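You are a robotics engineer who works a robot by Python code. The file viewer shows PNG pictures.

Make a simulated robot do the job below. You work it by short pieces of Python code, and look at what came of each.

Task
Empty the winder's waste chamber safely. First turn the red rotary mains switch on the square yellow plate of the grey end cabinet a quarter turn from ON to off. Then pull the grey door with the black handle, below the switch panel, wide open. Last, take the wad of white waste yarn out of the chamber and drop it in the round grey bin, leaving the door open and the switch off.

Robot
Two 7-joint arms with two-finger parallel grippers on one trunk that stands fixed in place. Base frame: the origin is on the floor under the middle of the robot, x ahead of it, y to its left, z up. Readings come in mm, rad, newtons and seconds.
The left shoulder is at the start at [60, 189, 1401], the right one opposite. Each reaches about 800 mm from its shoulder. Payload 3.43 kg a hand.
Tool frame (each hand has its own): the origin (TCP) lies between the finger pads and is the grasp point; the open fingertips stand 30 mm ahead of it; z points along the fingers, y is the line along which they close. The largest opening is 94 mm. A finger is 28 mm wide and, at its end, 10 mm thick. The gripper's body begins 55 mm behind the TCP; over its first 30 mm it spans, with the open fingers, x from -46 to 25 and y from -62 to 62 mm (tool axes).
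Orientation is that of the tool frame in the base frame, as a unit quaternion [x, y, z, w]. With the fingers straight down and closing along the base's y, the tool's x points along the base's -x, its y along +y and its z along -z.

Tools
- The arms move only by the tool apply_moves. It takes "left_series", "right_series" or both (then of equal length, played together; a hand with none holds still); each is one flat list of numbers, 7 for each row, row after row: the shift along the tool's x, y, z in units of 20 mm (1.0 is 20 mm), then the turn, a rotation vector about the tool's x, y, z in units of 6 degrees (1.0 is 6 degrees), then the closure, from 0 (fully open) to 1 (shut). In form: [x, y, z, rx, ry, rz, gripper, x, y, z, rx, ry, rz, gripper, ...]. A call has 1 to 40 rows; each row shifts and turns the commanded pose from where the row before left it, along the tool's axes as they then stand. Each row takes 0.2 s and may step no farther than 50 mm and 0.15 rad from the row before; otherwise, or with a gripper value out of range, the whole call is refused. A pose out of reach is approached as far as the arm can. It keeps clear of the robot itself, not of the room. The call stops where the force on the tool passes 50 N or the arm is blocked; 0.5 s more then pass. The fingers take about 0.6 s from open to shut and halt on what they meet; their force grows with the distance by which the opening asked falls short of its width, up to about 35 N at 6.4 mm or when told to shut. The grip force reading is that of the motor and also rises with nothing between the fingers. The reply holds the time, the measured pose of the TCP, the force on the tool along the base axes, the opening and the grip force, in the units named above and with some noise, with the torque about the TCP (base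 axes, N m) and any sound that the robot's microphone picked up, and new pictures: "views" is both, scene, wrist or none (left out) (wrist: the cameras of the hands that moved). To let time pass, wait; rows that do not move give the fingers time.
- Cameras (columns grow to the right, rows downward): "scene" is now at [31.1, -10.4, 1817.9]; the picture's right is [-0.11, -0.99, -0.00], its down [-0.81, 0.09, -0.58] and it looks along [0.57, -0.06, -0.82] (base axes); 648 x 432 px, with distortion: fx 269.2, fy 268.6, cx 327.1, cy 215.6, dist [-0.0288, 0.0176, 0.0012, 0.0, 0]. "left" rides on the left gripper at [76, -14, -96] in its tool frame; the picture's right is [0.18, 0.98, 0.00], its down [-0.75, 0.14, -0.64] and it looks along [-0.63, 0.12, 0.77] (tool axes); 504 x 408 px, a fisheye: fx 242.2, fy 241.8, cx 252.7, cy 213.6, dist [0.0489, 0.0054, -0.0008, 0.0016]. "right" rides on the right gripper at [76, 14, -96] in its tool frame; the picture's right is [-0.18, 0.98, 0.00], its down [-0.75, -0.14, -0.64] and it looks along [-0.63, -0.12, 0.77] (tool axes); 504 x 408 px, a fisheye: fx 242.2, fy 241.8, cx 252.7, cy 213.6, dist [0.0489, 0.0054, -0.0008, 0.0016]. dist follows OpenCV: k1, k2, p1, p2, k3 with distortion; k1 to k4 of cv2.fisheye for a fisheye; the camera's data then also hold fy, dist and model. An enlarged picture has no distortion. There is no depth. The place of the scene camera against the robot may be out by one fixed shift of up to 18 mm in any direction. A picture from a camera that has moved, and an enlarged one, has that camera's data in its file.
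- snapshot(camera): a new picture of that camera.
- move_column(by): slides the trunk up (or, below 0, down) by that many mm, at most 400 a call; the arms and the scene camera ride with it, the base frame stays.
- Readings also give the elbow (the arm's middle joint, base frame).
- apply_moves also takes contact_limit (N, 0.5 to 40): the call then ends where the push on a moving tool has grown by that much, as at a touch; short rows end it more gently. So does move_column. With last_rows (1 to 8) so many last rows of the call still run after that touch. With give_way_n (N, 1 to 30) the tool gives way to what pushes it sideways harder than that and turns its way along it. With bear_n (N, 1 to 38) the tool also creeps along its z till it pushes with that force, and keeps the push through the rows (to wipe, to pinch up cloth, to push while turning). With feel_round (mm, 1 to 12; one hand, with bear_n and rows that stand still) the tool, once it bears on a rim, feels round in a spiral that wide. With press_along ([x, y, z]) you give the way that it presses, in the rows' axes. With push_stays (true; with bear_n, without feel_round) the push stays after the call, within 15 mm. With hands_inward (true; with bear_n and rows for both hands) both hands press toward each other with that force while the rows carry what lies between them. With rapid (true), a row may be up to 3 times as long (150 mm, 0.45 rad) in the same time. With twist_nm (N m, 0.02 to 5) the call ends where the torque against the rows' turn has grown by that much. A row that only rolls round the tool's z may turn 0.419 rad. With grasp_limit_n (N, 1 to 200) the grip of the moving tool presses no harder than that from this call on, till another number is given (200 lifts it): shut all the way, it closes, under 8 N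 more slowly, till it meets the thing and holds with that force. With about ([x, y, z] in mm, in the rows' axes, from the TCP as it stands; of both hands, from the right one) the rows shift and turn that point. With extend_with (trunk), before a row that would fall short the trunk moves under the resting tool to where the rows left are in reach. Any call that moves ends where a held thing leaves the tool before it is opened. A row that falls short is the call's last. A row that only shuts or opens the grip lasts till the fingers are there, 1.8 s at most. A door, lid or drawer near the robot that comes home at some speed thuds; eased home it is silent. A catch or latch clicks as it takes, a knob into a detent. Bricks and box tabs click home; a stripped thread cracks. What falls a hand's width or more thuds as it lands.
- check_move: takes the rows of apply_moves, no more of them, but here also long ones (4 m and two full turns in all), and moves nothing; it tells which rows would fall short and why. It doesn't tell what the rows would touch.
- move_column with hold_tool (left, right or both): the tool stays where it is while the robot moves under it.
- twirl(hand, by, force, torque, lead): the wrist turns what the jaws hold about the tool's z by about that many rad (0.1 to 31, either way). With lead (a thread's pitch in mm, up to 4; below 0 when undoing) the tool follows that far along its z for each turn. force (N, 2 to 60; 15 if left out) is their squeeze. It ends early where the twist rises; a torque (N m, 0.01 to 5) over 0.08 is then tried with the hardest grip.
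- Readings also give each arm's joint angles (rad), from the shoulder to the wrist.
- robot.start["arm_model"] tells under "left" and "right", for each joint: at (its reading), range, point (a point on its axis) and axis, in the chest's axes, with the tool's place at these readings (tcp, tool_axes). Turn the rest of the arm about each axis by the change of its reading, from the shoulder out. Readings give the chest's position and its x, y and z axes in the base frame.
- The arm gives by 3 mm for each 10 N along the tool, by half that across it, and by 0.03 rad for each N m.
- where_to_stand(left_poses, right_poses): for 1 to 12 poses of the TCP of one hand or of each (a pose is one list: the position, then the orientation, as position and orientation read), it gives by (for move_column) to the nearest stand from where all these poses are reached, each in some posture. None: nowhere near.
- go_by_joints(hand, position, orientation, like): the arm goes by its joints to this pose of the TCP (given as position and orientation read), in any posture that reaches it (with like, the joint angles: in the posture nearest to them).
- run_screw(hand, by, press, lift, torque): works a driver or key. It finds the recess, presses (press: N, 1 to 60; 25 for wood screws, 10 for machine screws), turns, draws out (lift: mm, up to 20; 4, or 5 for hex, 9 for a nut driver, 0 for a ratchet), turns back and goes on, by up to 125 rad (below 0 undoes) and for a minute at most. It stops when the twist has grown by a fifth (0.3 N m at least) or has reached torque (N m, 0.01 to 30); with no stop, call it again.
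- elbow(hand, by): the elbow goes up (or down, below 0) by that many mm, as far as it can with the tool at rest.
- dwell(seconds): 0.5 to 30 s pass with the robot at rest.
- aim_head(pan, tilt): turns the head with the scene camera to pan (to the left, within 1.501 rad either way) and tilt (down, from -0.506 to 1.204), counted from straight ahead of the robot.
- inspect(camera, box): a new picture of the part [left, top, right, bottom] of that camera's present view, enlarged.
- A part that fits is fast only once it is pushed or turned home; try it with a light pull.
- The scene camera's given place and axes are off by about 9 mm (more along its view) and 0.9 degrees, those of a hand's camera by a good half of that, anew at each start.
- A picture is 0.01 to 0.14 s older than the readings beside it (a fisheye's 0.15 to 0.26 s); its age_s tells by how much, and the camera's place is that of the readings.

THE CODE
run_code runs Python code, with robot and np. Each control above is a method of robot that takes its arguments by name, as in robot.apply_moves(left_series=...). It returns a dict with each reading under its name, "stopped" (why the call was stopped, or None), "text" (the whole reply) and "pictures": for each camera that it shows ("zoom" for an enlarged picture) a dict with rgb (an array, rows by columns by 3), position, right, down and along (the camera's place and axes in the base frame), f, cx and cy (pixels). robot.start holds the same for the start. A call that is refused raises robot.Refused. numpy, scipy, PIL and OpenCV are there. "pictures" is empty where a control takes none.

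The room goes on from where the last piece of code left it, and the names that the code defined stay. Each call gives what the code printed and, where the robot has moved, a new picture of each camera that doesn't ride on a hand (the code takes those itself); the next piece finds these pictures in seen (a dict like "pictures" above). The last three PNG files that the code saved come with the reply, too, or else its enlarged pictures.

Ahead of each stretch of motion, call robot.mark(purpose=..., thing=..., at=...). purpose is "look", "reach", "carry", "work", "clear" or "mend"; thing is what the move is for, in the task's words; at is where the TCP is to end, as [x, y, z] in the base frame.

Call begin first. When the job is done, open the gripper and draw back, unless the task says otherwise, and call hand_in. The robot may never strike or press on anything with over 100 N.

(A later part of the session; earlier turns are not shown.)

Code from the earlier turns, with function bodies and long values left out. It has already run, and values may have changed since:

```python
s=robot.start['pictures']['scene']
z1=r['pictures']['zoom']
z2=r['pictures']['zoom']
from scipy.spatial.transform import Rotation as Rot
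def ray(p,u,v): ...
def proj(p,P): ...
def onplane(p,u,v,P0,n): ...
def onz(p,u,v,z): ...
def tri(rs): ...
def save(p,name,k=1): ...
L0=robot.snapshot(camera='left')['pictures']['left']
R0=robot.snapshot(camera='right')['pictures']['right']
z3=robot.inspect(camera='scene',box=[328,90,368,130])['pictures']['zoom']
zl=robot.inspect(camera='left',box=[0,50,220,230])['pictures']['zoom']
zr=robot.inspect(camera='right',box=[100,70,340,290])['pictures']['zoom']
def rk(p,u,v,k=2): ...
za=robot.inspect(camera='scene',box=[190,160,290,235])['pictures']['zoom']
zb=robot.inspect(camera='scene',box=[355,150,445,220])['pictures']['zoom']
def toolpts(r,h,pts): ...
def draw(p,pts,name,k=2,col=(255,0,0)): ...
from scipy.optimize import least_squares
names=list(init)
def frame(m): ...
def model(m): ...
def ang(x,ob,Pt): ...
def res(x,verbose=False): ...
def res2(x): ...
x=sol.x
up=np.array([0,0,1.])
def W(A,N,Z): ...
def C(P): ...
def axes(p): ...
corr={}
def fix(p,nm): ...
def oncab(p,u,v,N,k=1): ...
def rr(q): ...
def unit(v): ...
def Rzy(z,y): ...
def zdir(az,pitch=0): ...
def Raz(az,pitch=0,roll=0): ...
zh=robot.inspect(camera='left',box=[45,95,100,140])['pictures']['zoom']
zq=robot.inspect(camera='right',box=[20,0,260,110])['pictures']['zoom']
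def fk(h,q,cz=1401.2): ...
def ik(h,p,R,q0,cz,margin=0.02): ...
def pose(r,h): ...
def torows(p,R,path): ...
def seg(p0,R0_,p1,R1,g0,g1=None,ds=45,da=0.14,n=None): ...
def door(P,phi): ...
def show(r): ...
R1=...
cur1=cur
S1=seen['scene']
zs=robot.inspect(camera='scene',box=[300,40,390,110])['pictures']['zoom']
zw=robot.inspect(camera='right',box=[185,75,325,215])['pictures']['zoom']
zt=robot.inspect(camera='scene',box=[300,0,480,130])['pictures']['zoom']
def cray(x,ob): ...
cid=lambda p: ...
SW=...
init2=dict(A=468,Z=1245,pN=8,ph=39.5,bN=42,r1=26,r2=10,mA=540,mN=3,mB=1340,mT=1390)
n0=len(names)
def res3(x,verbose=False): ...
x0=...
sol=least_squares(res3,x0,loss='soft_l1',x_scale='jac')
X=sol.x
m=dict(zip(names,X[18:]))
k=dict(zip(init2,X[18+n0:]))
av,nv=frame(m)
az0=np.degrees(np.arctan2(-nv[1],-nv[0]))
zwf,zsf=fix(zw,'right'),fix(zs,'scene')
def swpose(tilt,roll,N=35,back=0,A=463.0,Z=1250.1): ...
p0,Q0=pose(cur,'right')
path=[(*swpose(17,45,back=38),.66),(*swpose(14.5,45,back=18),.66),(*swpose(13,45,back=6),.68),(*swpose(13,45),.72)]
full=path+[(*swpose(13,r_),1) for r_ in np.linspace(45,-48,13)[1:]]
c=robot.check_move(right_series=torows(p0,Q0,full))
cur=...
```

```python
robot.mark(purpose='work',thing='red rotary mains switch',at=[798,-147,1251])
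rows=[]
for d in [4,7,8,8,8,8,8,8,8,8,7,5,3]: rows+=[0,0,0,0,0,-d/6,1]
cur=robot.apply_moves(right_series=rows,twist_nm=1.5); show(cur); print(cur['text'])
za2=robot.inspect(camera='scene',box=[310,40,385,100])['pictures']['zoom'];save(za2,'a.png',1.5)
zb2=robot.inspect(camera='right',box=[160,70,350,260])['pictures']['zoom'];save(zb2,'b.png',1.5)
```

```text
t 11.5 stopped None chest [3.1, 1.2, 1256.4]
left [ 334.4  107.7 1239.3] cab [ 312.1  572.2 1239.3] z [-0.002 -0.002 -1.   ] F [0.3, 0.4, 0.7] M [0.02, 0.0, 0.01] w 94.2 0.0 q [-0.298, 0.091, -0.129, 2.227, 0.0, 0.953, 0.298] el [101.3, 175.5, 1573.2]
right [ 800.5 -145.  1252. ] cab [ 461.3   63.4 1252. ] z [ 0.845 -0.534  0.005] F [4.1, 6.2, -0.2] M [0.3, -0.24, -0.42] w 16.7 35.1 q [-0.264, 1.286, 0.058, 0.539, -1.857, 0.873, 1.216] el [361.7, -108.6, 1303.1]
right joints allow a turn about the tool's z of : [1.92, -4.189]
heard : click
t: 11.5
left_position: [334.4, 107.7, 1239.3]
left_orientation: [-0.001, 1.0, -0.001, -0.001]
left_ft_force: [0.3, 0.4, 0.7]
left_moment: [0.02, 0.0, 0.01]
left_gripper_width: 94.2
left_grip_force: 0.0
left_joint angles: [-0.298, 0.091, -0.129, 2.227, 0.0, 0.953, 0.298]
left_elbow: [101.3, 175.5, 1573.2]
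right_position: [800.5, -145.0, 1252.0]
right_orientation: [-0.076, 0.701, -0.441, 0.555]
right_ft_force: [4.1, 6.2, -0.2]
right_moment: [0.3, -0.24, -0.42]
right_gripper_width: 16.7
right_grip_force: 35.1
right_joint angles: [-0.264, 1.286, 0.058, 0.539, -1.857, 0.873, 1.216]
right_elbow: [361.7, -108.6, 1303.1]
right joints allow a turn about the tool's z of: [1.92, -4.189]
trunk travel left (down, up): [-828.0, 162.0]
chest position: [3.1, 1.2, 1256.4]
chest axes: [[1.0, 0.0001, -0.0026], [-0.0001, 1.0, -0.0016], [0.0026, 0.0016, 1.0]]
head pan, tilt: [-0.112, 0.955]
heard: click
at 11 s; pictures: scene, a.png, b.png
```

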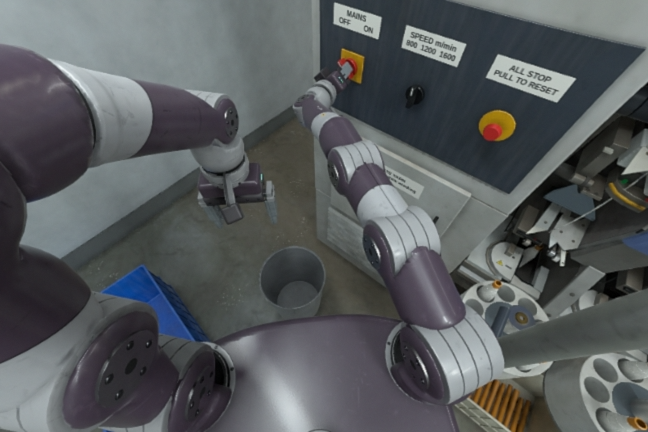

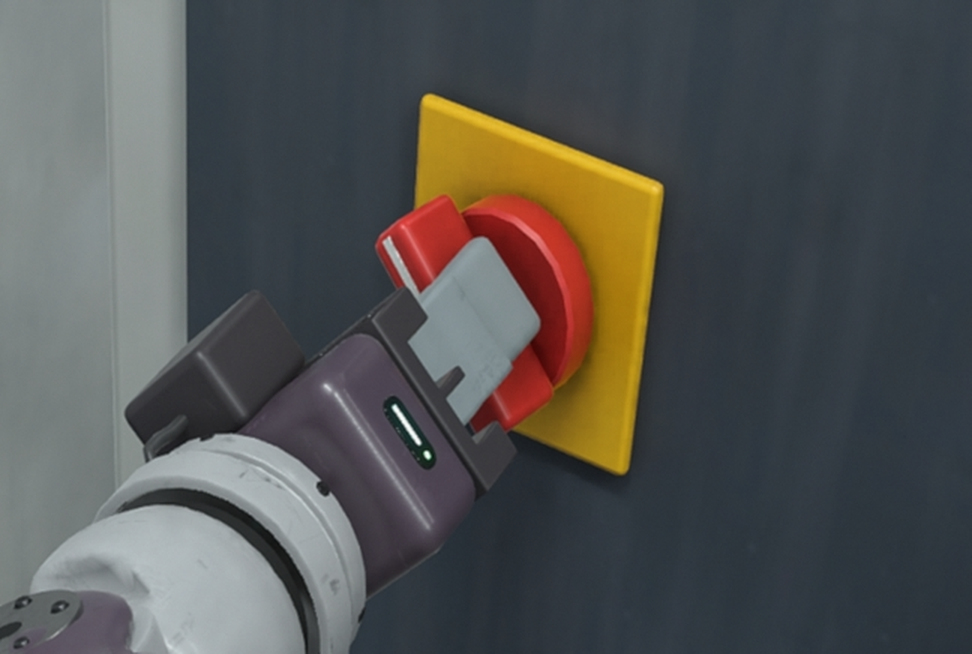

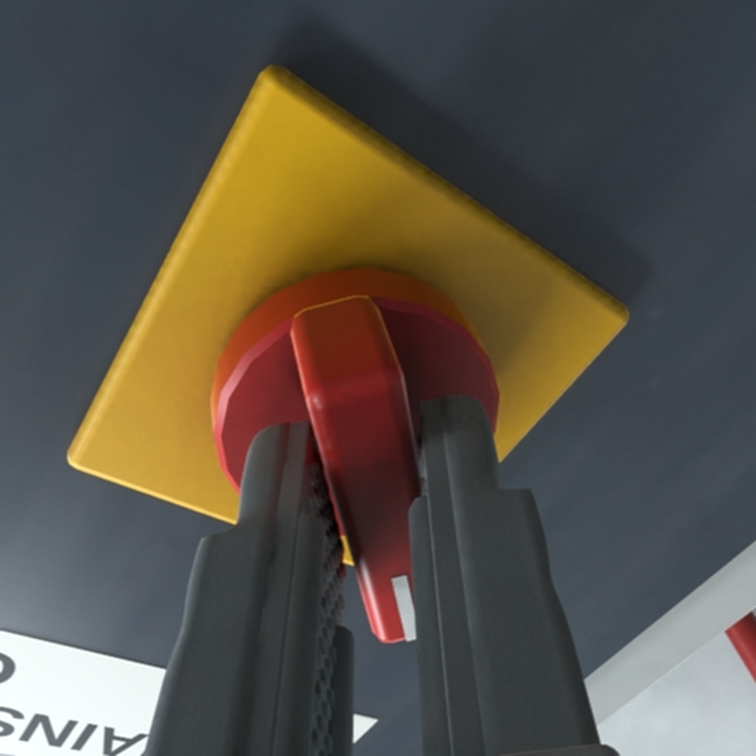

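```python
f=fix(zb2,'right')
for a,b in (((399,576),(410,640)),((311,405),(374,638))):
    d=oncab(f,*b,51.6,1.5)-oncab(f,*a,51.6,1.5); print('pointer, deg left of up',np.degrees(np.arctan2(d[0],d[2])))
print('magazine 1',tri([ray(fix(S1,'scene'),521,318),rk(fix(zq,'right'),492,483)]))
print('magazine 2',tri([ray(fix(s,'scene'),612,410),rk(fix(zq,'right'),-20,90)]))
print('bobbin',tri([ray(fix(S1,'scene'),497,284),rk(fix(zq,'right'),603,631),rk(fix(zl,'left'),158,380)]))
p0,Q0=pose(cur,'right'); pl,Ql=pose(cur,'left'); cz0=1256
park=(np.array([430,-205,cz0+270]),Raz(-5,30,0))
zt_=Q0.apply([0,0,1])
b1=(p0-zt_*15,Q0); b2=(p0-zt_*45,Raz(az0+17,0,-45))
rp=[(p0,Q0,.62),(*b1,.62),(*b2,.55)]+seg(*b2,*park,.55,0)
print(len(rp),robot.check_move(right_series=torows(p0,Q0,rp))['text'])
hinge=W(504,12,0)
for cz,gz in ((856,800),(856,785)):
    H=W(25.2,57,gz+cz0-cz)
    azH=np.degrees(np.arctan2(H[1]-189.3,H[0]-60))
    def hp(phi,back=0):
        R=Raz(azH-phi*0.15,0,0); return door(H,phi)-R.apply([0,0,8+back]),R
    qg,e,e2=ik('left',*hp(0,70),[-1,1,.3,.8,0,-.4,0],cz0); print(azH,qg,e,e2, ik('left',*hp(0),qg,cz0))
    q0=np.array(cur['left_joint angles'])
    path=[(pl,Ql,0)]*3+[(*fk('left',q0+(qg-q0)*t,cz0)[:2],.5) for t in np.linspace(0,1,15)[1:]]+seg(*hp(0,70),*hp(0),.5,n=2)+[(*hp(f),1) for f in np.arange(5,101,5)]
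    r3=[(*b2,.5)]+seg(*b2,*park,0,n=2); r3+=[r3[-1]]*(len(path)-3)
    r=robot.check_move(left_series=torows(pl,Ql,path),right_series=torows(p0,Q0,r3)); print(cz,len(path),r['text'])
```

```text
pointer, deg left of up 42.83337041333424
pointer, deg left of up 44.31604835116215
magazine 1 (array([ 140.043, -562.641,  921.691]), [1.1072751427943992, 1.1072751427943706])
magazine 2 (array([ -96.588, -827.869,  843.552]), [21.837085850011174, 21.83708585001137])
bobbin (array([ 236.294, -536.556,  931.252]), [2.8901676776271765, 1.0288695906945082, 1.9547983986438213])
13 every row is in reach
-55.97370421885946 [-0.977  0.845  0.5    0.999  0.    -0.772  0.   ] 0.0008555313797870811 1.0603069005675554e-06 (array([-0.977,  1.254,  0.181,  0.613,  0.001, -0.476, -0.   ]), np.float64(0.0027207917528825625), np.float64(9.545561090324759e-08))
856 39 every row is in reach
-55.97370421885946 [-0.977  0.878  0.506  0.98   0.    -0.793  0.   ] 0.0008285796643299533 1.1301399121220893e-06 (array([-0.977,  1.294,  0.175,  0.593,  0.001, -0.49 , -0.   ]), np.float64(0.002881121803765039), np.float64(9.050003423671526e-08))
856 39 every row is in reach
at 11 s; pictures: scene
```

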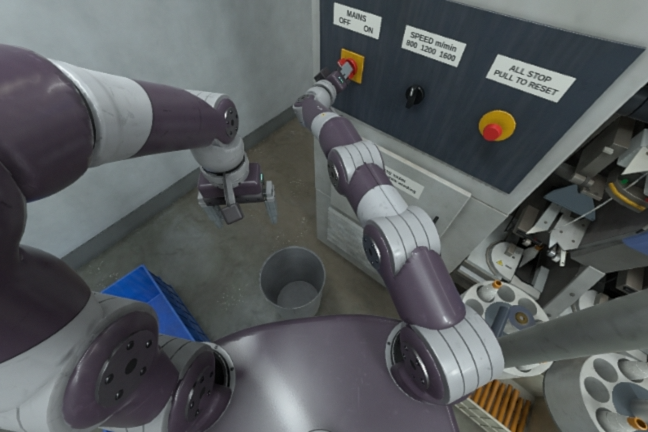

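```python
robot.mark(purpose='clear',thing='red rotary mains switch',at=[float(v) for v in park[0]])
cur=robot.apply_moves(right_series=torows(p0,Q0,rp)); show(cur)
save(robot.snapshot(camera='right')['pictures']['right'],'a.png',2)
save(robot.snapshot(camera='left')['pictures']['left'],'b.png',2)
```

```text
t 16.2 stopped None chest [0.2, -1.4, 1254.7]
left [ 333.8  105.7 1240.2] cab [ 310.2  571.2 1240.2] z [-0.002 -0.    -1.   ] F [0.8, 0.1, 0.4] M [0.02, 0.0, -0.04] w 94.2 0.1 q [-0.295, 0.098, -0.129, 2.222, 0.0, 0.953, 0.297] el [103.1, 173.2, 1573.6]
right [ 431.4 -210.7 1529.6] cab [ 154.6  279.  1529.6] z [ 0.862 -0.069 -0.503] F [0.7, 1.0, -0.4] M [-0.03, 0.01, 0.01] w 94.1 0.1 q [0.037, -0.293, -0.084, 1.838, -0.068, 0.639, 0.068] el [-11.3, -186.7, 1567.0]
right joints allow a turn about the tool's z of : [2.967, -2.967]
at 16 s; pictures: scene, a.png, b.png
```

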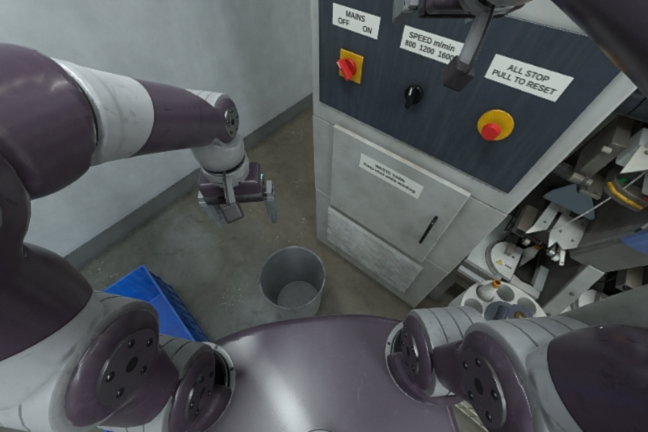

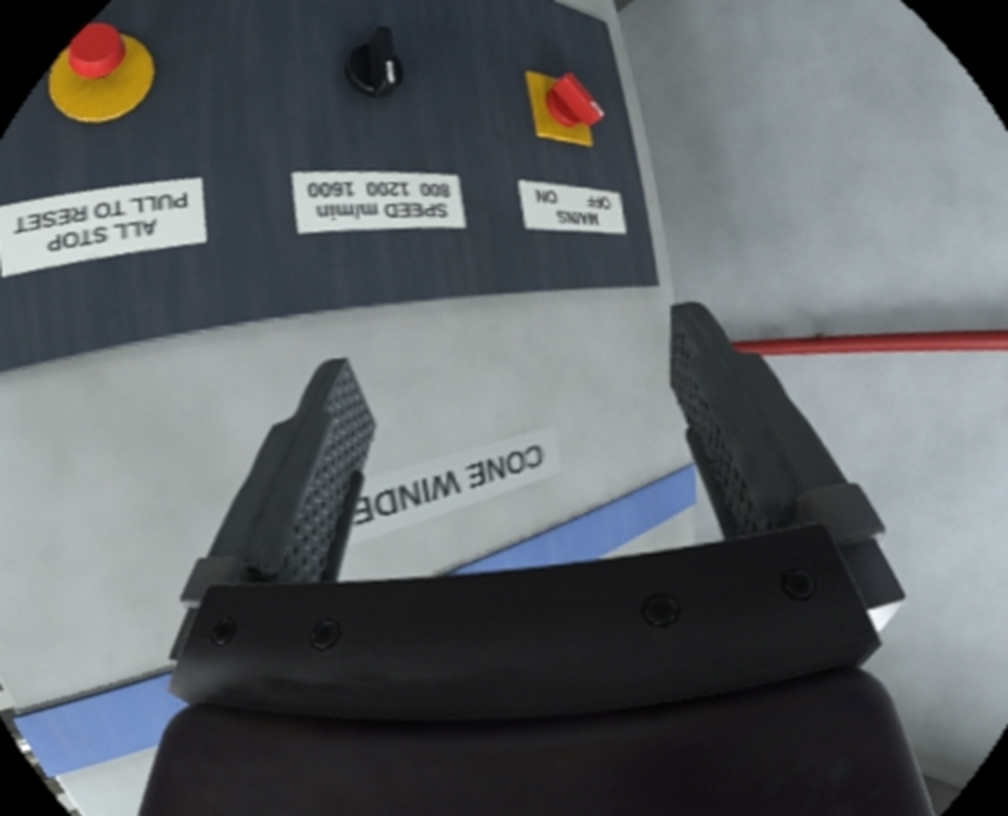

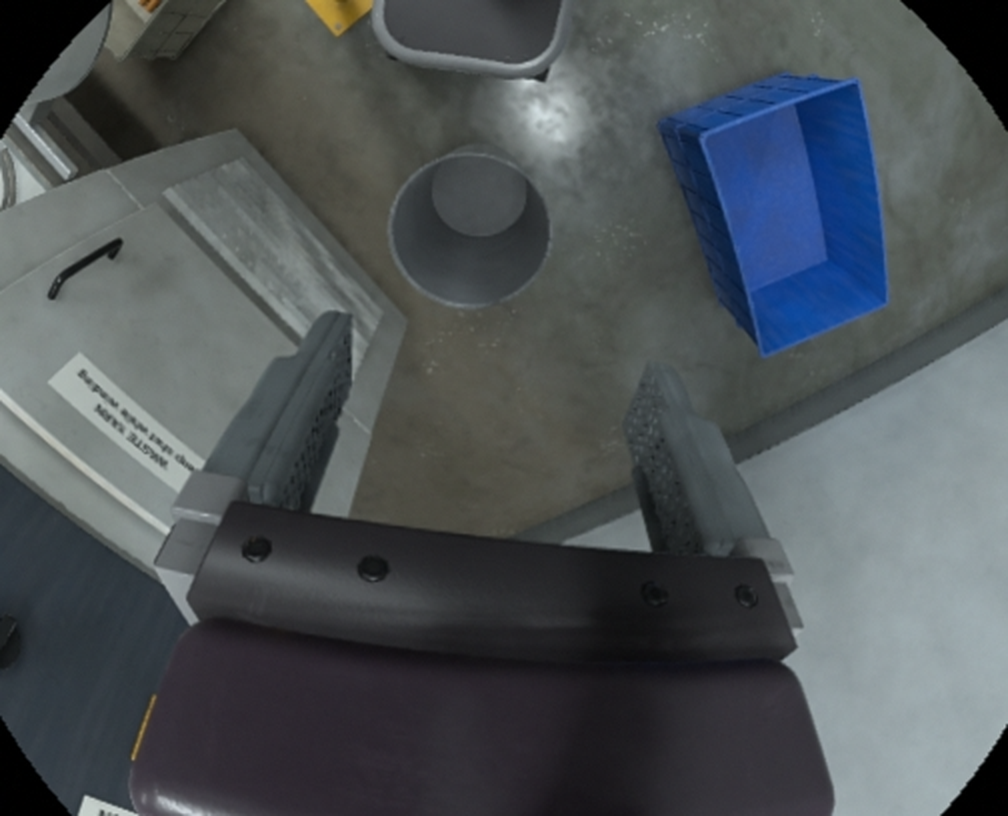

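```python
h1=robot.inspect(camera='scene',box=[395,200,465,260])['pictures']['zoom']; save(h1,'h1.png',2)
robot.mark(purpose='reach',thing='black handle of the grey door',at=[float(v) for v in W(25.2,65,790)])
cur=robot.move_column(by=-400); show(cur)
h2=robot.inspect(camera='scene',box=[440,100,560,220])['pictures']['zoom']; save(h2,'h2.png',2)
L2=robot.snapshot(camera='left')['pictures']['left']; save(L2,'l2.png',2)
```

```text
t 21.5 stopped None chest [1.0, -0.3, 855.1]
left [333.1 105.9 840.3] cab [309.9 571.8 840.3] z [-0.002 -0.    -1.   ] F [-0.2, -0.1, -0.3] M [-0.01, 0.01, 0.0] w 94.2 0.1 q [-0.295, 0.099, -0.133, 2.222, 0.0, 0.955, 0.295] el [104.0, 175.1, 1174.4]
right [ 429.3 -212.  1129.7] cab [ 152.2  279.5 1129.7] z [ 0.861 -0.072 -0.503] F [0.6, -0.4, 0.1] M [0.03, -0.01, -0.01] w 94.1 0.0 q [0.035, -0.272, -0.127, 1.861, -0.072, 0.639, 0.072] el [-12.8, -184.9, 1169.5]
at 22 s; pictures: scene, h1.png, h2.png, l2.png
```

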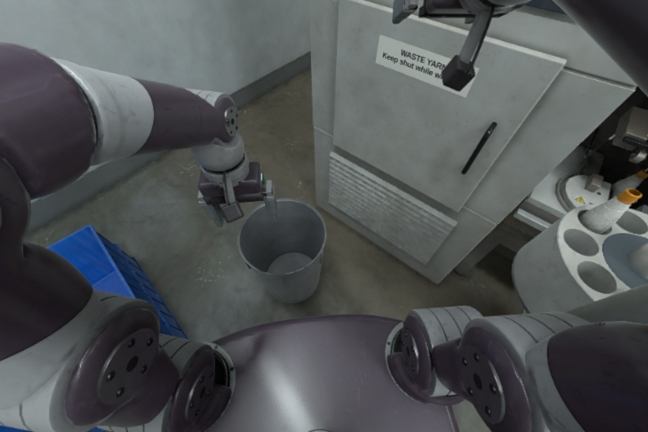

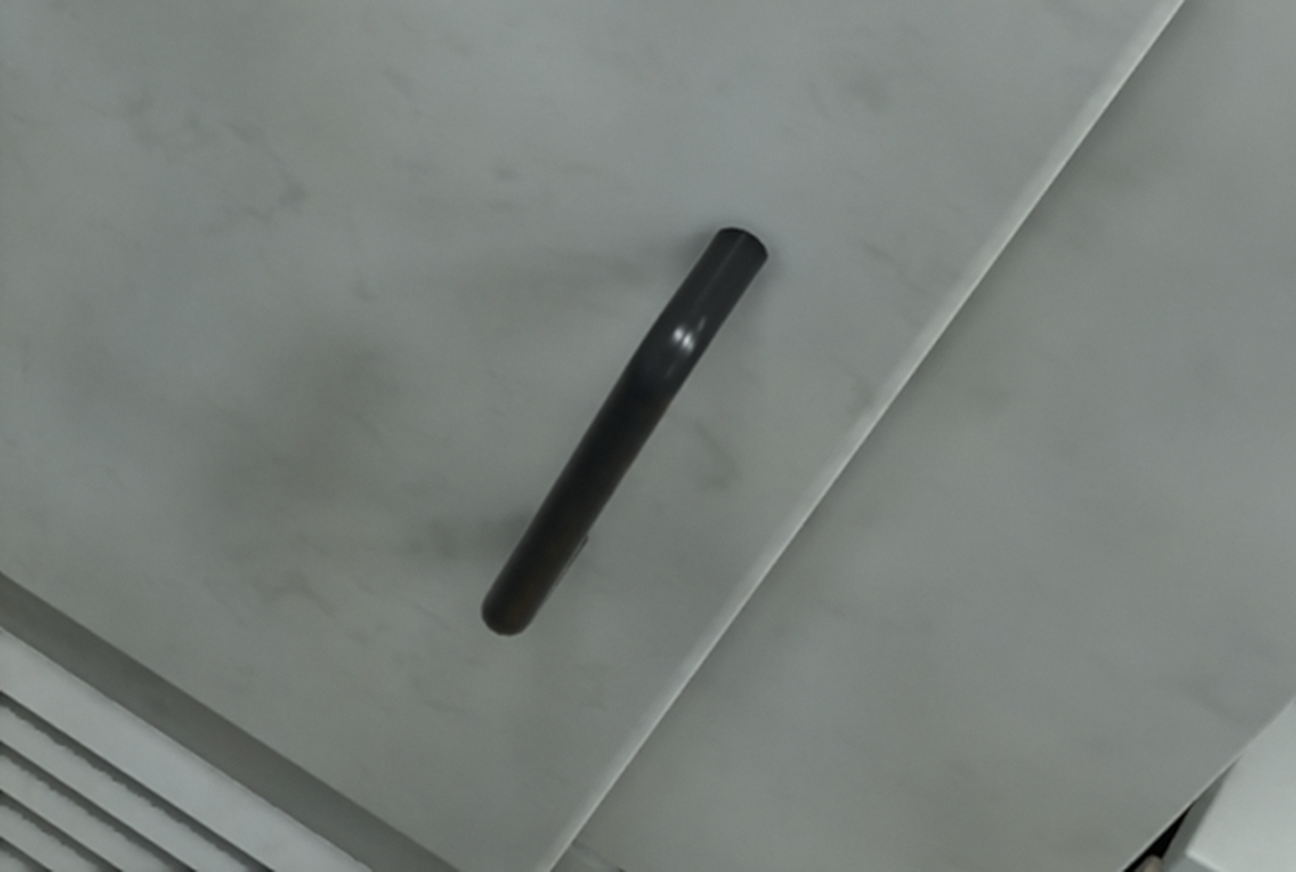

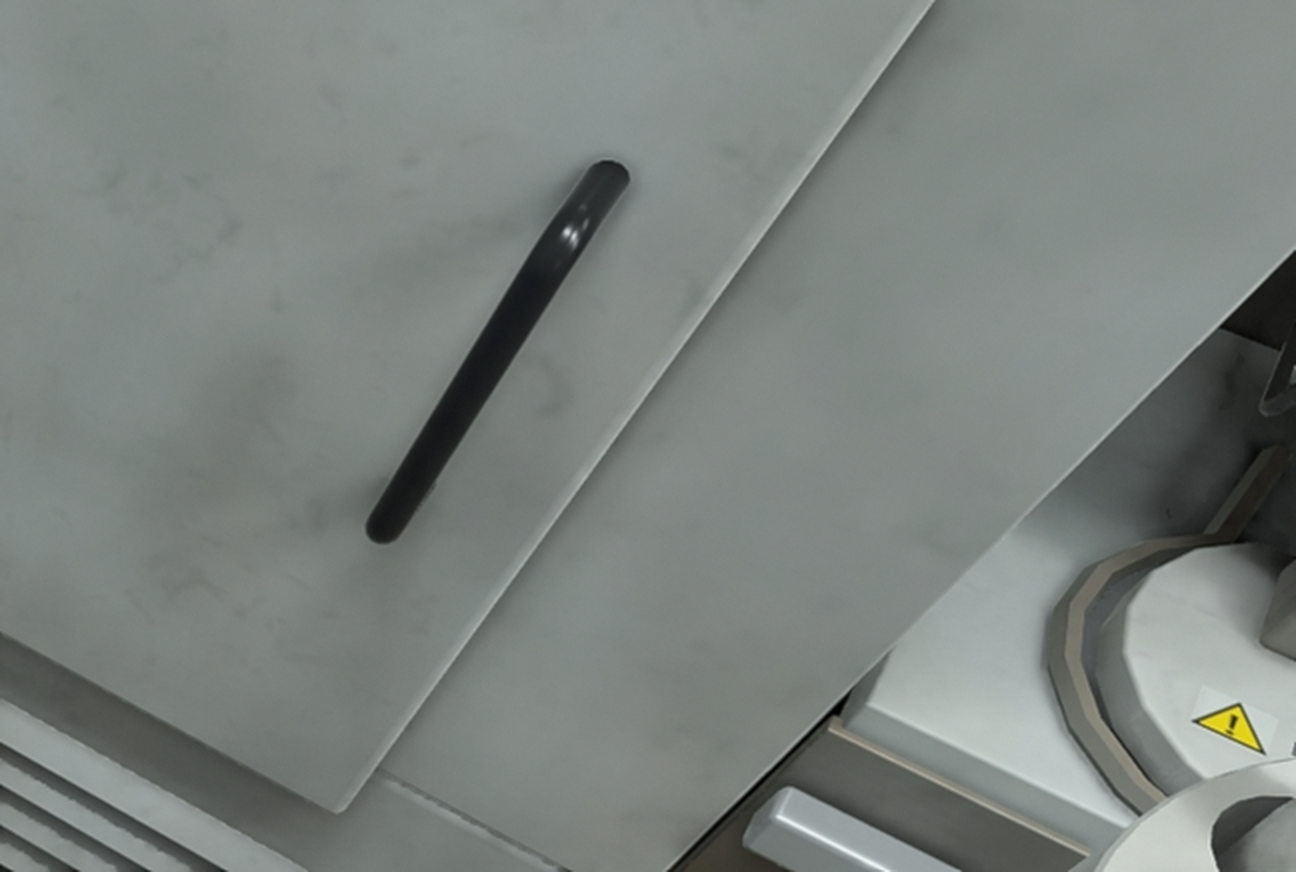

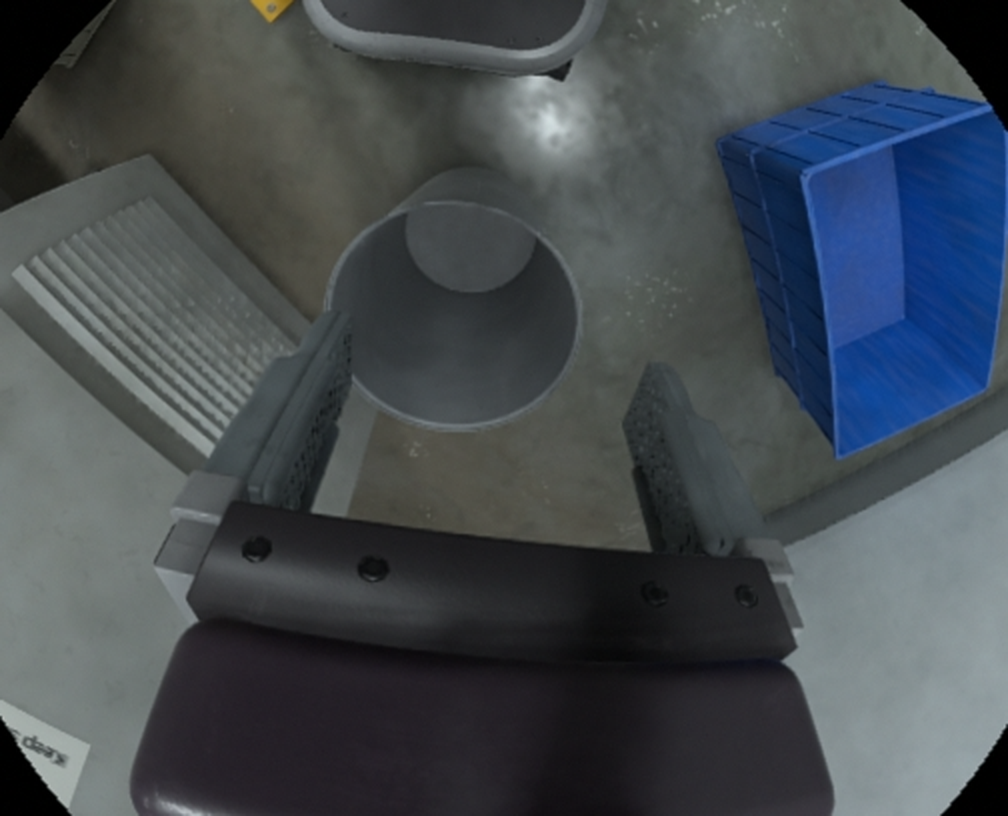

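```python
S2=seen['scene']
h1f,h2f,zhf=fix(h1,'scene'),fix(h2,'scene'),fix(zh,'left')
for nm,ob in {'top foot':[(h1f,741,247),(h2f,607,179),(zhf,316,628)],'bot foot':[(h1f,566,537),(h2f,418,480),(zhf,672,506)],'bot knee':[(h1f,507,610),(h2f,384,525),(zhf,718,438)]}.items():
    Pt,e=tri([rk(*o) for o in ob]); print(nm,C(Pt),e)
pl,Ql=pose(cur,'left'); cz0=856
H=W(24.5,58,790); azH=np.degrees(np.arctan2(H[1]-189.3,H[0]-60))
def hp(phi,back=0):
    R=Raz(azH-phi*0.15,0,0); return door(H,phi)-R.apply([0,0,8+back]),R
qg,e,e2=ik('left',*hp(0,65),[-1,1,.3,.8,0,-.4,0],cz0)
q0=np.array(cur['left_joint angles'])
tt=np.linspace(0,1,101); dense=[fk('left',q0+(qg-q0)*t,cz0) for t in tt]
cost=np.r_[0,np.cumsum([max(np.linalg.norm(b[0]-a[0])/44,(a[1].inv()*b[1]).magnitude()/0.135) for a,b in zip(dense,dense[1:])])]
n=int(np.ceil(cost[-1])); ts=np.interp(np.linspace(0,cost[-1],n+1)[1:],cost,tt)
path=[(*fk('left',q0+(qg-q0)*t,cz0)[:2],.55*t) for t in ts]
rc=toolpts(cur,'right',[[76,14,-96],[0,57,30],[0,-57,30]])
print(n,'min dist to right hand',min(np.linalg.norm(a+(b-a)*u-c) for d in dense for a,b in ((d[2][2],d[2][3]),(d[2][3],d[2][5]),(d[2][5],d[0])) for u in np.linspace(0,1,8) for c in rc))
print(np.array([p[0] for p in path]).round(0)[::2]); print('min N',min(C(p[0])[1] for p in path))
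full=path+seg(*hp(0,65),*hp(0,-3),.5,n=2)+[(*hp(f),1) for f in np.arange(6,103,6)]
c=robot.check_move(left_series=torows(pl,Ql,full)); print(len(full),c['text'])
```

```text
top foot [ 26.239  24.811 858.79 ] [0.5816252345711013, 0.4615068092336712, 0.76134509992777]
bot foot [ 25.495  26.3   719.228] [2.1105918388543543, 1.1863831208795474, 1.2868319414370197]
bot knee [ 26.265  61.15  722.88 ] [0.7922816206292733, 0.5747185909015196, 0.5994841317808745]
15 min dist to right hand 191.2835656007879
[[ 366.   82.  836.]
 [ 426.   26.  826.]
 [ 476.  -40.  818.]
 [ 512. -114.  811.]
 [ 530. -194.  805.]
 [ 527. -273.  800.]
 [ 501. -343.  795.]
 [ 456. -398.  790.]]
min N 129.5152831903091
34 every row is in reach
at 22 s; pictures: scene
```

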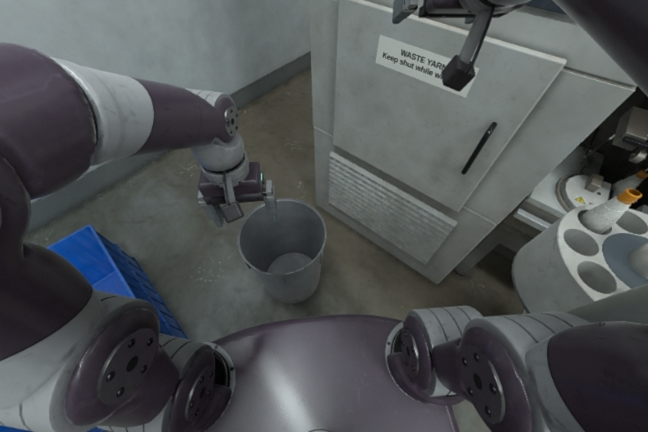

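```python
H=W(26,62,789); azH=np.degrees(np.arctan2(H[1]-189.3,H[0]-60))
pg,Rg=hp(0,55)
path=[]
for t in np.linspace(0,1,15)[1:]:
    p=pl+(pg-pl)*t+np.array([45,10,0])*4*t*(1-t)
    path.append((p,Raz(np.degrees(np.arctan2(p[1]-189.3,p[0]-60)),90*(1-t),-17*(1-t)),.55*t))
print((Raz(-17,90,-17).inv()*Ql).magnitude())
rows=np.array(torows(pl,Ql,path)).reshape(-1,7); print(np.linalg.norm(rows[:,:3],axis=1).max()*20,np.radians(np.linalg.norm(rows[:,3:6],axis=1).max()*6))
full=path+seg(pg,Rg,*hp(0,-3),.5,n=2)+[(*hp(f),1) for f in np.arange(6,103,6)]
c=robot.check_move(left_series=torows(pl,Ql,full)); print(len(full),c['text'])
if 'every row' in c['text']:
    robot.mark(purpose='reach',thing='black handle of the grey door',at=[float(v) for v in hp(0)[0]])
    cur=robot.apply_moves(left_series=torows(pl,Ql,path)); show(cur)
    L3=robot.snapshot(camera='left')['pictures']['left']
    hpts=[W(26,N,Z) for N in (25,62) for Z in (719,789,859)]
    draw(fix(L3,'left'),hpts,'l3.png',2,(0,255,0))
```

```text
0.00282842523913049
39.83137954588158 0.15526668198481752
33 left hand would fall short: row 33 (row 33: the arm is stretched; short by 5.0 mm and 0.0 rad; the last pose is in reach with the trunk moved by -50.0 mm; with extend_with the robot looks for a place from which the rows are in reach)
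at 22 s; pictures: scene
```

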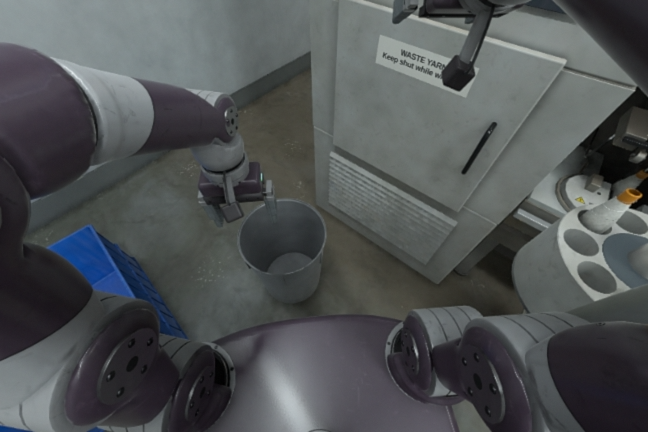

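```python
path=[]
for t in np.linspace(0,1,16)[1:]:
    p=pl+(pg-pl)*t+np.array([45,10,0])*4*t*(1-t)
    path.append((p,Raz(np.degrees(np.arctan2(p[1]-189.3,p[0]-60)),90*(1-t),-17*(1-t)),.55*t))
full=path+seg(pg,Rg,*hp(0,-3),.5,n=2)+[(*hp(f),1) for f in np.arange(6,97,6)]
c=robot.check_move(left_series=torows(pl,Ql,full)); print(len(full),c['text'])
if 'every row' in c['text']:
    robot.mark(purpose='reach',thing='black handle of the grey door',at=[float(v) for v in hp(0)[0]])
    cur=robot.apply_moves(left_series=torows(pl,Ql,path)); show(cur)
    L3=robot.snapshot(camera='left')['pictures']['left']
    hpts=[W(26,N,Z) for N in (25,62) for Z in (719,789,859)]
    draw(fix(L3,'left'),hpts,'l3.png',2,(0,255,0))
```

```text
33 every row is in reach
t 25.4 stopped None chest [0.6, -1.7, 856.3]
left [ 459.1 -402.5  789.5] cab [ 38.  124.1 789.5] z [ 0.557 -0.831  0.001] F [-0.8, 1.0, -0.1] M [-0.02, 0.03, 0.01] w 42.2 0.1 q [-0.977, 1.087, 0.049, 1.264, -0.003, -0.833, 0.003] el [226.1, -56.3, 966.5]
right [ 430.2 -211.3 1130.1] cab [ 153.3  279.4 1130.1] z [ 0.861 -0.072 -0.503] F [-0.7, -0.2, 0.1] M [0.0, -0.02, 0.03] w 94.1 0.0 q [0.033, -0.272, -0.127, 1.857, -0.075, 0.641, 0.075] el [-11.9, -185.8, 1167.3]
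left joints allow a turn about the tool's z of : [2.967, -2.967]
at 25 s; pictures: scene, l3.png
```

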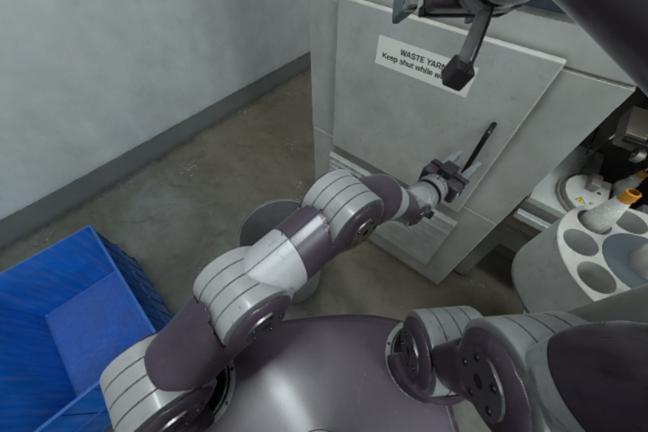

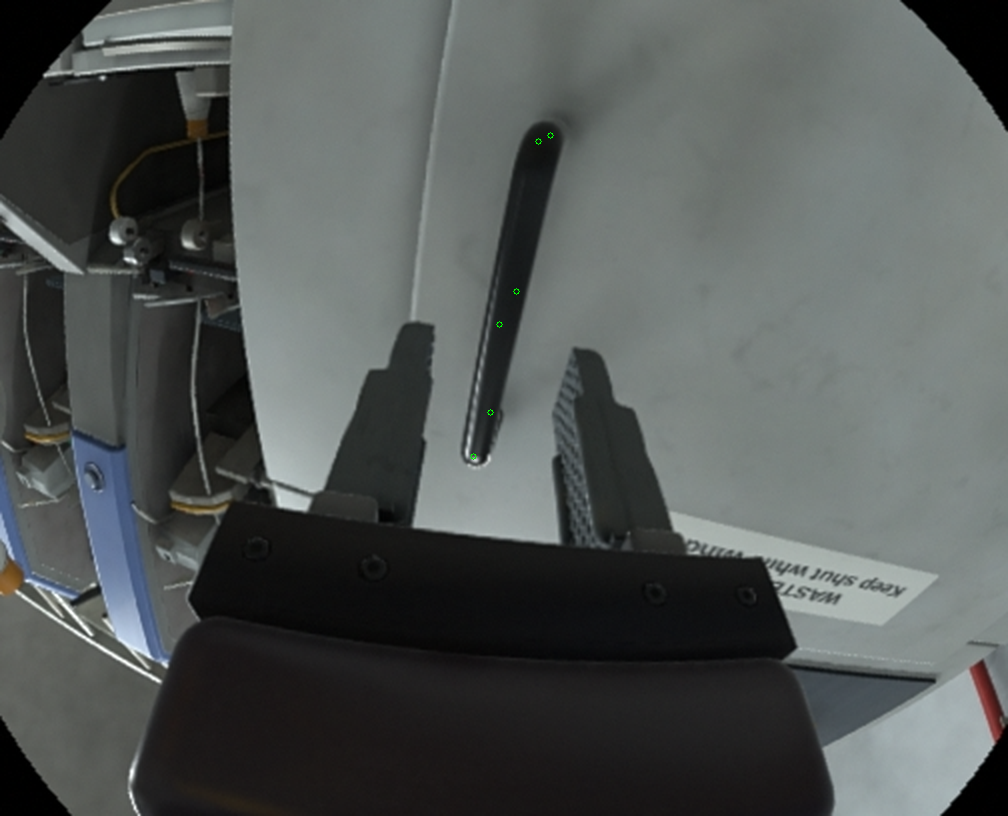

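```python
def hp(phi,back=0,k=0.12):
    R=Raz(azH-phi*k,0,0); return door(H,phi)-R.apply([0,0,6+back]),R
path=[(*hp(0,28),.55),(*hp(0,9),.58),(*hp(0),.65),(*hp(0),1)]
cur=robot.apply_moves(left_series=torows(pg,Rg,path)); show(cur); print(hp(0)[0])
cmdL=hp(0)
L4=robot.snapshot(camera='left')['pictures']['left']; draw(fix(L4,'left'),hpts,'l4.png',2,(0,255,0))
zd=robot.inspect(camera='scene',box=[305,0,385,160])['pictures']['zoom']; save(zd,'zd.png',2)
```

```text
t 26.9 stopped None chest [1.0, -1.6, 856.3]
left [ 491.2 -449.1  789.1] cab [ 27.6  68.5 789.1] z [ 0.558 -0.83  -0.002] F [2.2, 1.7, 0.4] M [0.03, -0.06, -0.03] w 18.0 35.2 q [-0.976, 1.351, -0.086, 0.866, -0.007, -0.56, 0.009] el [234.7, -74.0, 904.4]
right [ 430.6 -211.  1129.9] cab [ 153.8  279.3 1129.9] z [ 0.861 -0.072 -0.503] F [-0.4, -0.2, 0.6] M [0.0, 0.0, -0.01] w 94.1 0.1 q [0.033, -0.272, -0.127, 1.857, -0.075, 0.641, 0.075] el [-11.9, -185.8, 1167.3]
left joints allow a turn about the tool's z of : [2.967, -2.967]
[ 491.331 -449.866  789.   ]
at 27 s; pictures: scene, l4.png, zd.png
```

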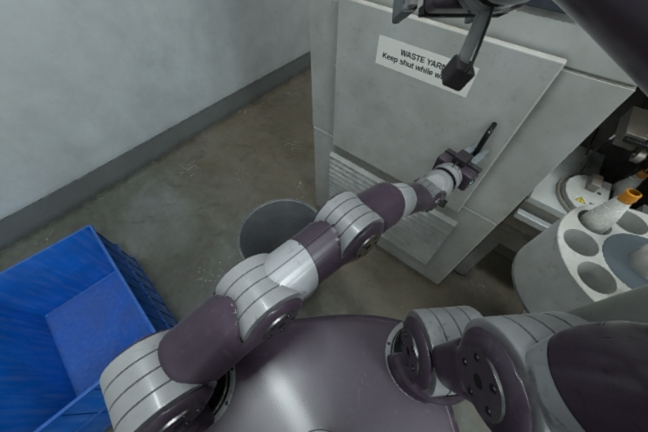

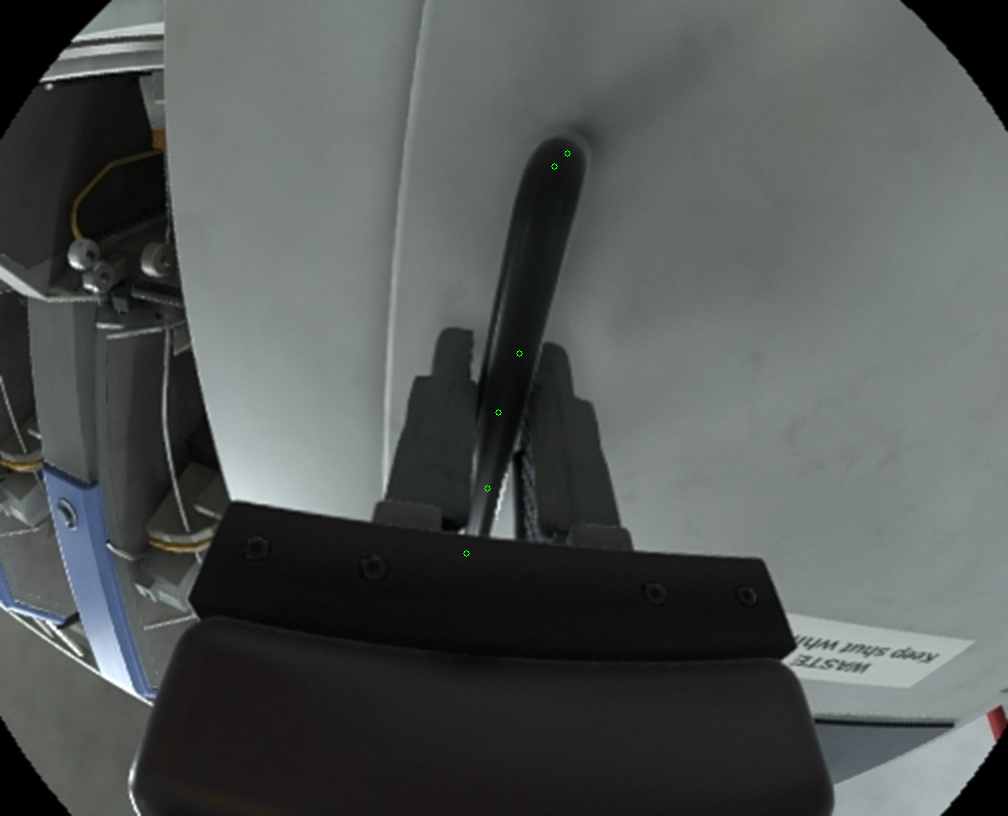

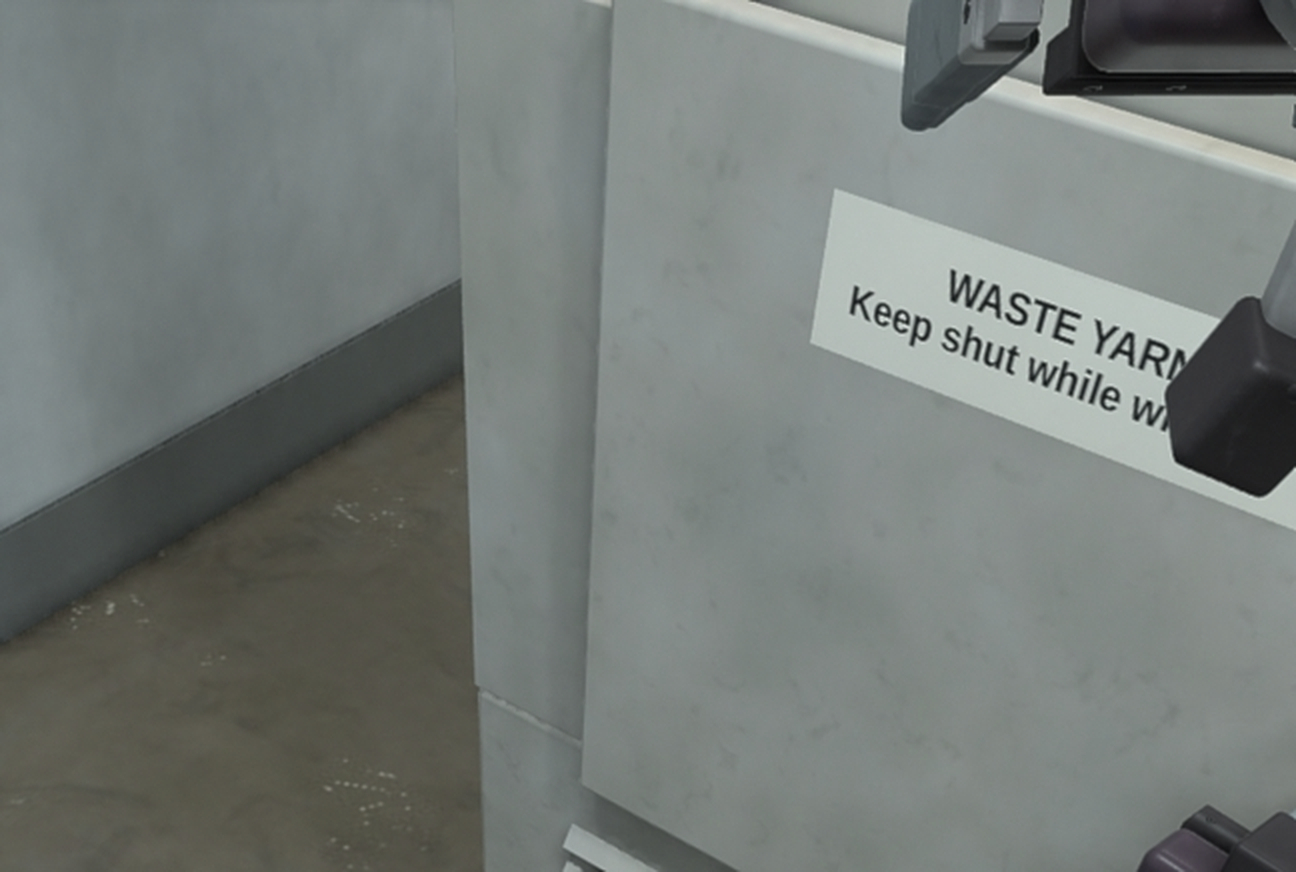

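```python
print('left edge',oncab(fix(zd,'scene'),597,400,25,2),oncab(fix(zd,'scene'),581,783,25,2))
hinge=W(505,15,0)
robot.mark(purpose='work',thing='grey door with the black handle',at=[float(v) for v in hp(96)[0]])
path=[(*hp(f),1) for f in (0.5,1.3,2.5,4.5,7.5,11,15,19,22)]
cur=robot.apply_moves(left_series=torows(*cmdL,path)); show(cur); print(path[-1][0]); cmdL=path[-1][:2]
def radial(r):
    p,R=pose(r,'left'); b=p+R.apply([0,0,6])-hinge; b[2]=0; u=unit(b); Fv=np.array(r['left_ft_force'])
    b0=H-hinge; b0[2]=0
    print('radius',np.linalg.norm(b).round(1),'nominal',np.linalg.norm(b0).round(1),'angle',np.degrees(np.arccos(u@unit(b0))).round(1),'F radial',(Fv@u).round(1),'F tangential',(Fv@np.cross(u,up)).round(1))
radial(cur)
save(robot.snapshot(camera='left')['pictures']['left'],'l5.png',2)
```

```text
left edge [507.667  25.    820.251] [507.087  25.    536.274]
t 29.3 stopped None chest [-1.1, -2.0, 855.3]
left [ 402.1 -291.2  789.7] cab [ 76.8 243.  789.7] z [ 0.513 -0.858  0.002] F [-3.1, -1.9, 1.5] M [-0.02, 0.02, -0.05] w 17.0 35.0 q [-0.909, 0.784, 0.168, 1.852, -0.126, -1.239, 0.04] el [219.9, -19.0, 1032.6]
right [ 429.2 -212.7 1129.9] cab [ 151.6  279.1 1129.9] z [ 0.862 -0.068 -0.503] F [0.0, -0.4, 0.3] M [-0.01, 0.0, 0.01] w 94.1 0.1 q [0.038, -0.279, -0.112, 1.85, -0.063, 0.642, 0.065] el [-11.9, -185.8, 1167.3]
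left joints allow a turn about the tool's z of : [2.967, -2.967]
[ 403.692 -288.427  789.   ]
radius 483.7 nominal 481.3 angle 21.7 F radial 3.5 F tangential -0.9
at 29 s; pictures: scene, l5.png
```

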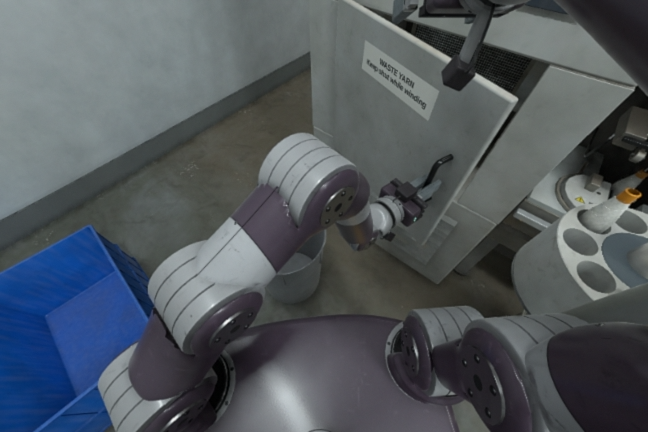

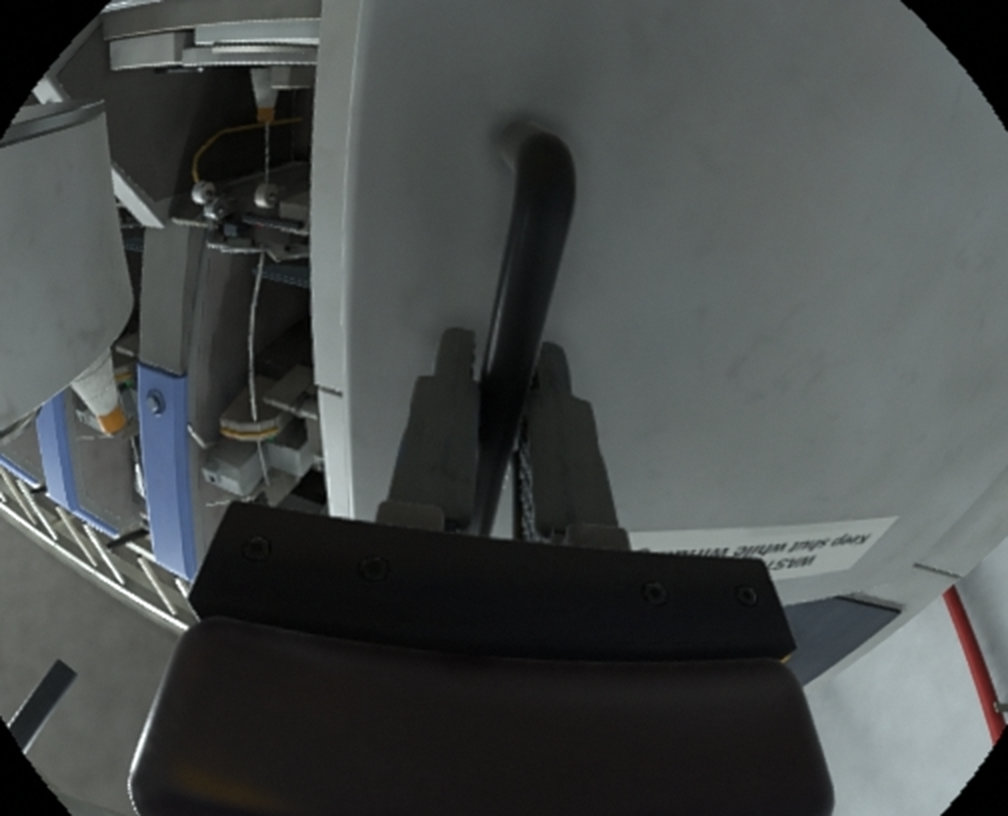

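```python
hinge=W(506,23,0)
path=[(*hp(f),1) for f in (24.5,28.5,33,38,43,48,53,58,63,68,72.5,76,78)]
c=robot.check_move(left_series=torows(*cmdL,path+[(*hp(f),1) for f in (83,88,93,98,101)])); print(c['text'])
cur=robot.apply_moves(left_series=torows(*cmdL,path),grasp_limit_n=15); show(cur); print(path[-1][0]); cmdL=path[-1][:2]
radial(cur)
save(robot.snapshot(camera='left')['pictures']['left'],'l5.png',2)
```

```text
every row is in reach
t 32.3 stopped None chest [-1.1, 1.9, 855.6]
left [470.6 163.2 789.4] cab [447.5 514.7 789.4] z [ 0.413 -0.911  0.002] F [-15.7, 11.5, 1.8] M [0.11, 0.01, -0.15] w 13.9 14.0 q [0.452, 0.703, 0.262, 1.887, -1.597, -1.578, 0.283] el [287.4, 303.9, 1040.7]
right [ 426.9 -208.8 1129.9] cab [ 152.8  283.5 1129.9] z [ 0.861 -0.072 -0.503] F [0.7, 0.2, 0.3] M [0.0, -0.03, 0.03] w 94.1 0.0 q [0.04, -0.279, -0.112, 1.85, -0.061, 0.642, 0.063] el [-11.9, -185.8, 1167.3]
left joints allow a turn about the tool's z of : [3.316, -2.618]
[475.887 156.533 789.   ]
radius 489.9 nominal 481.6 angle 78.2 F radial 19.5 F tangential -0.5
at 32 s; pictures: scene, l5.png
```

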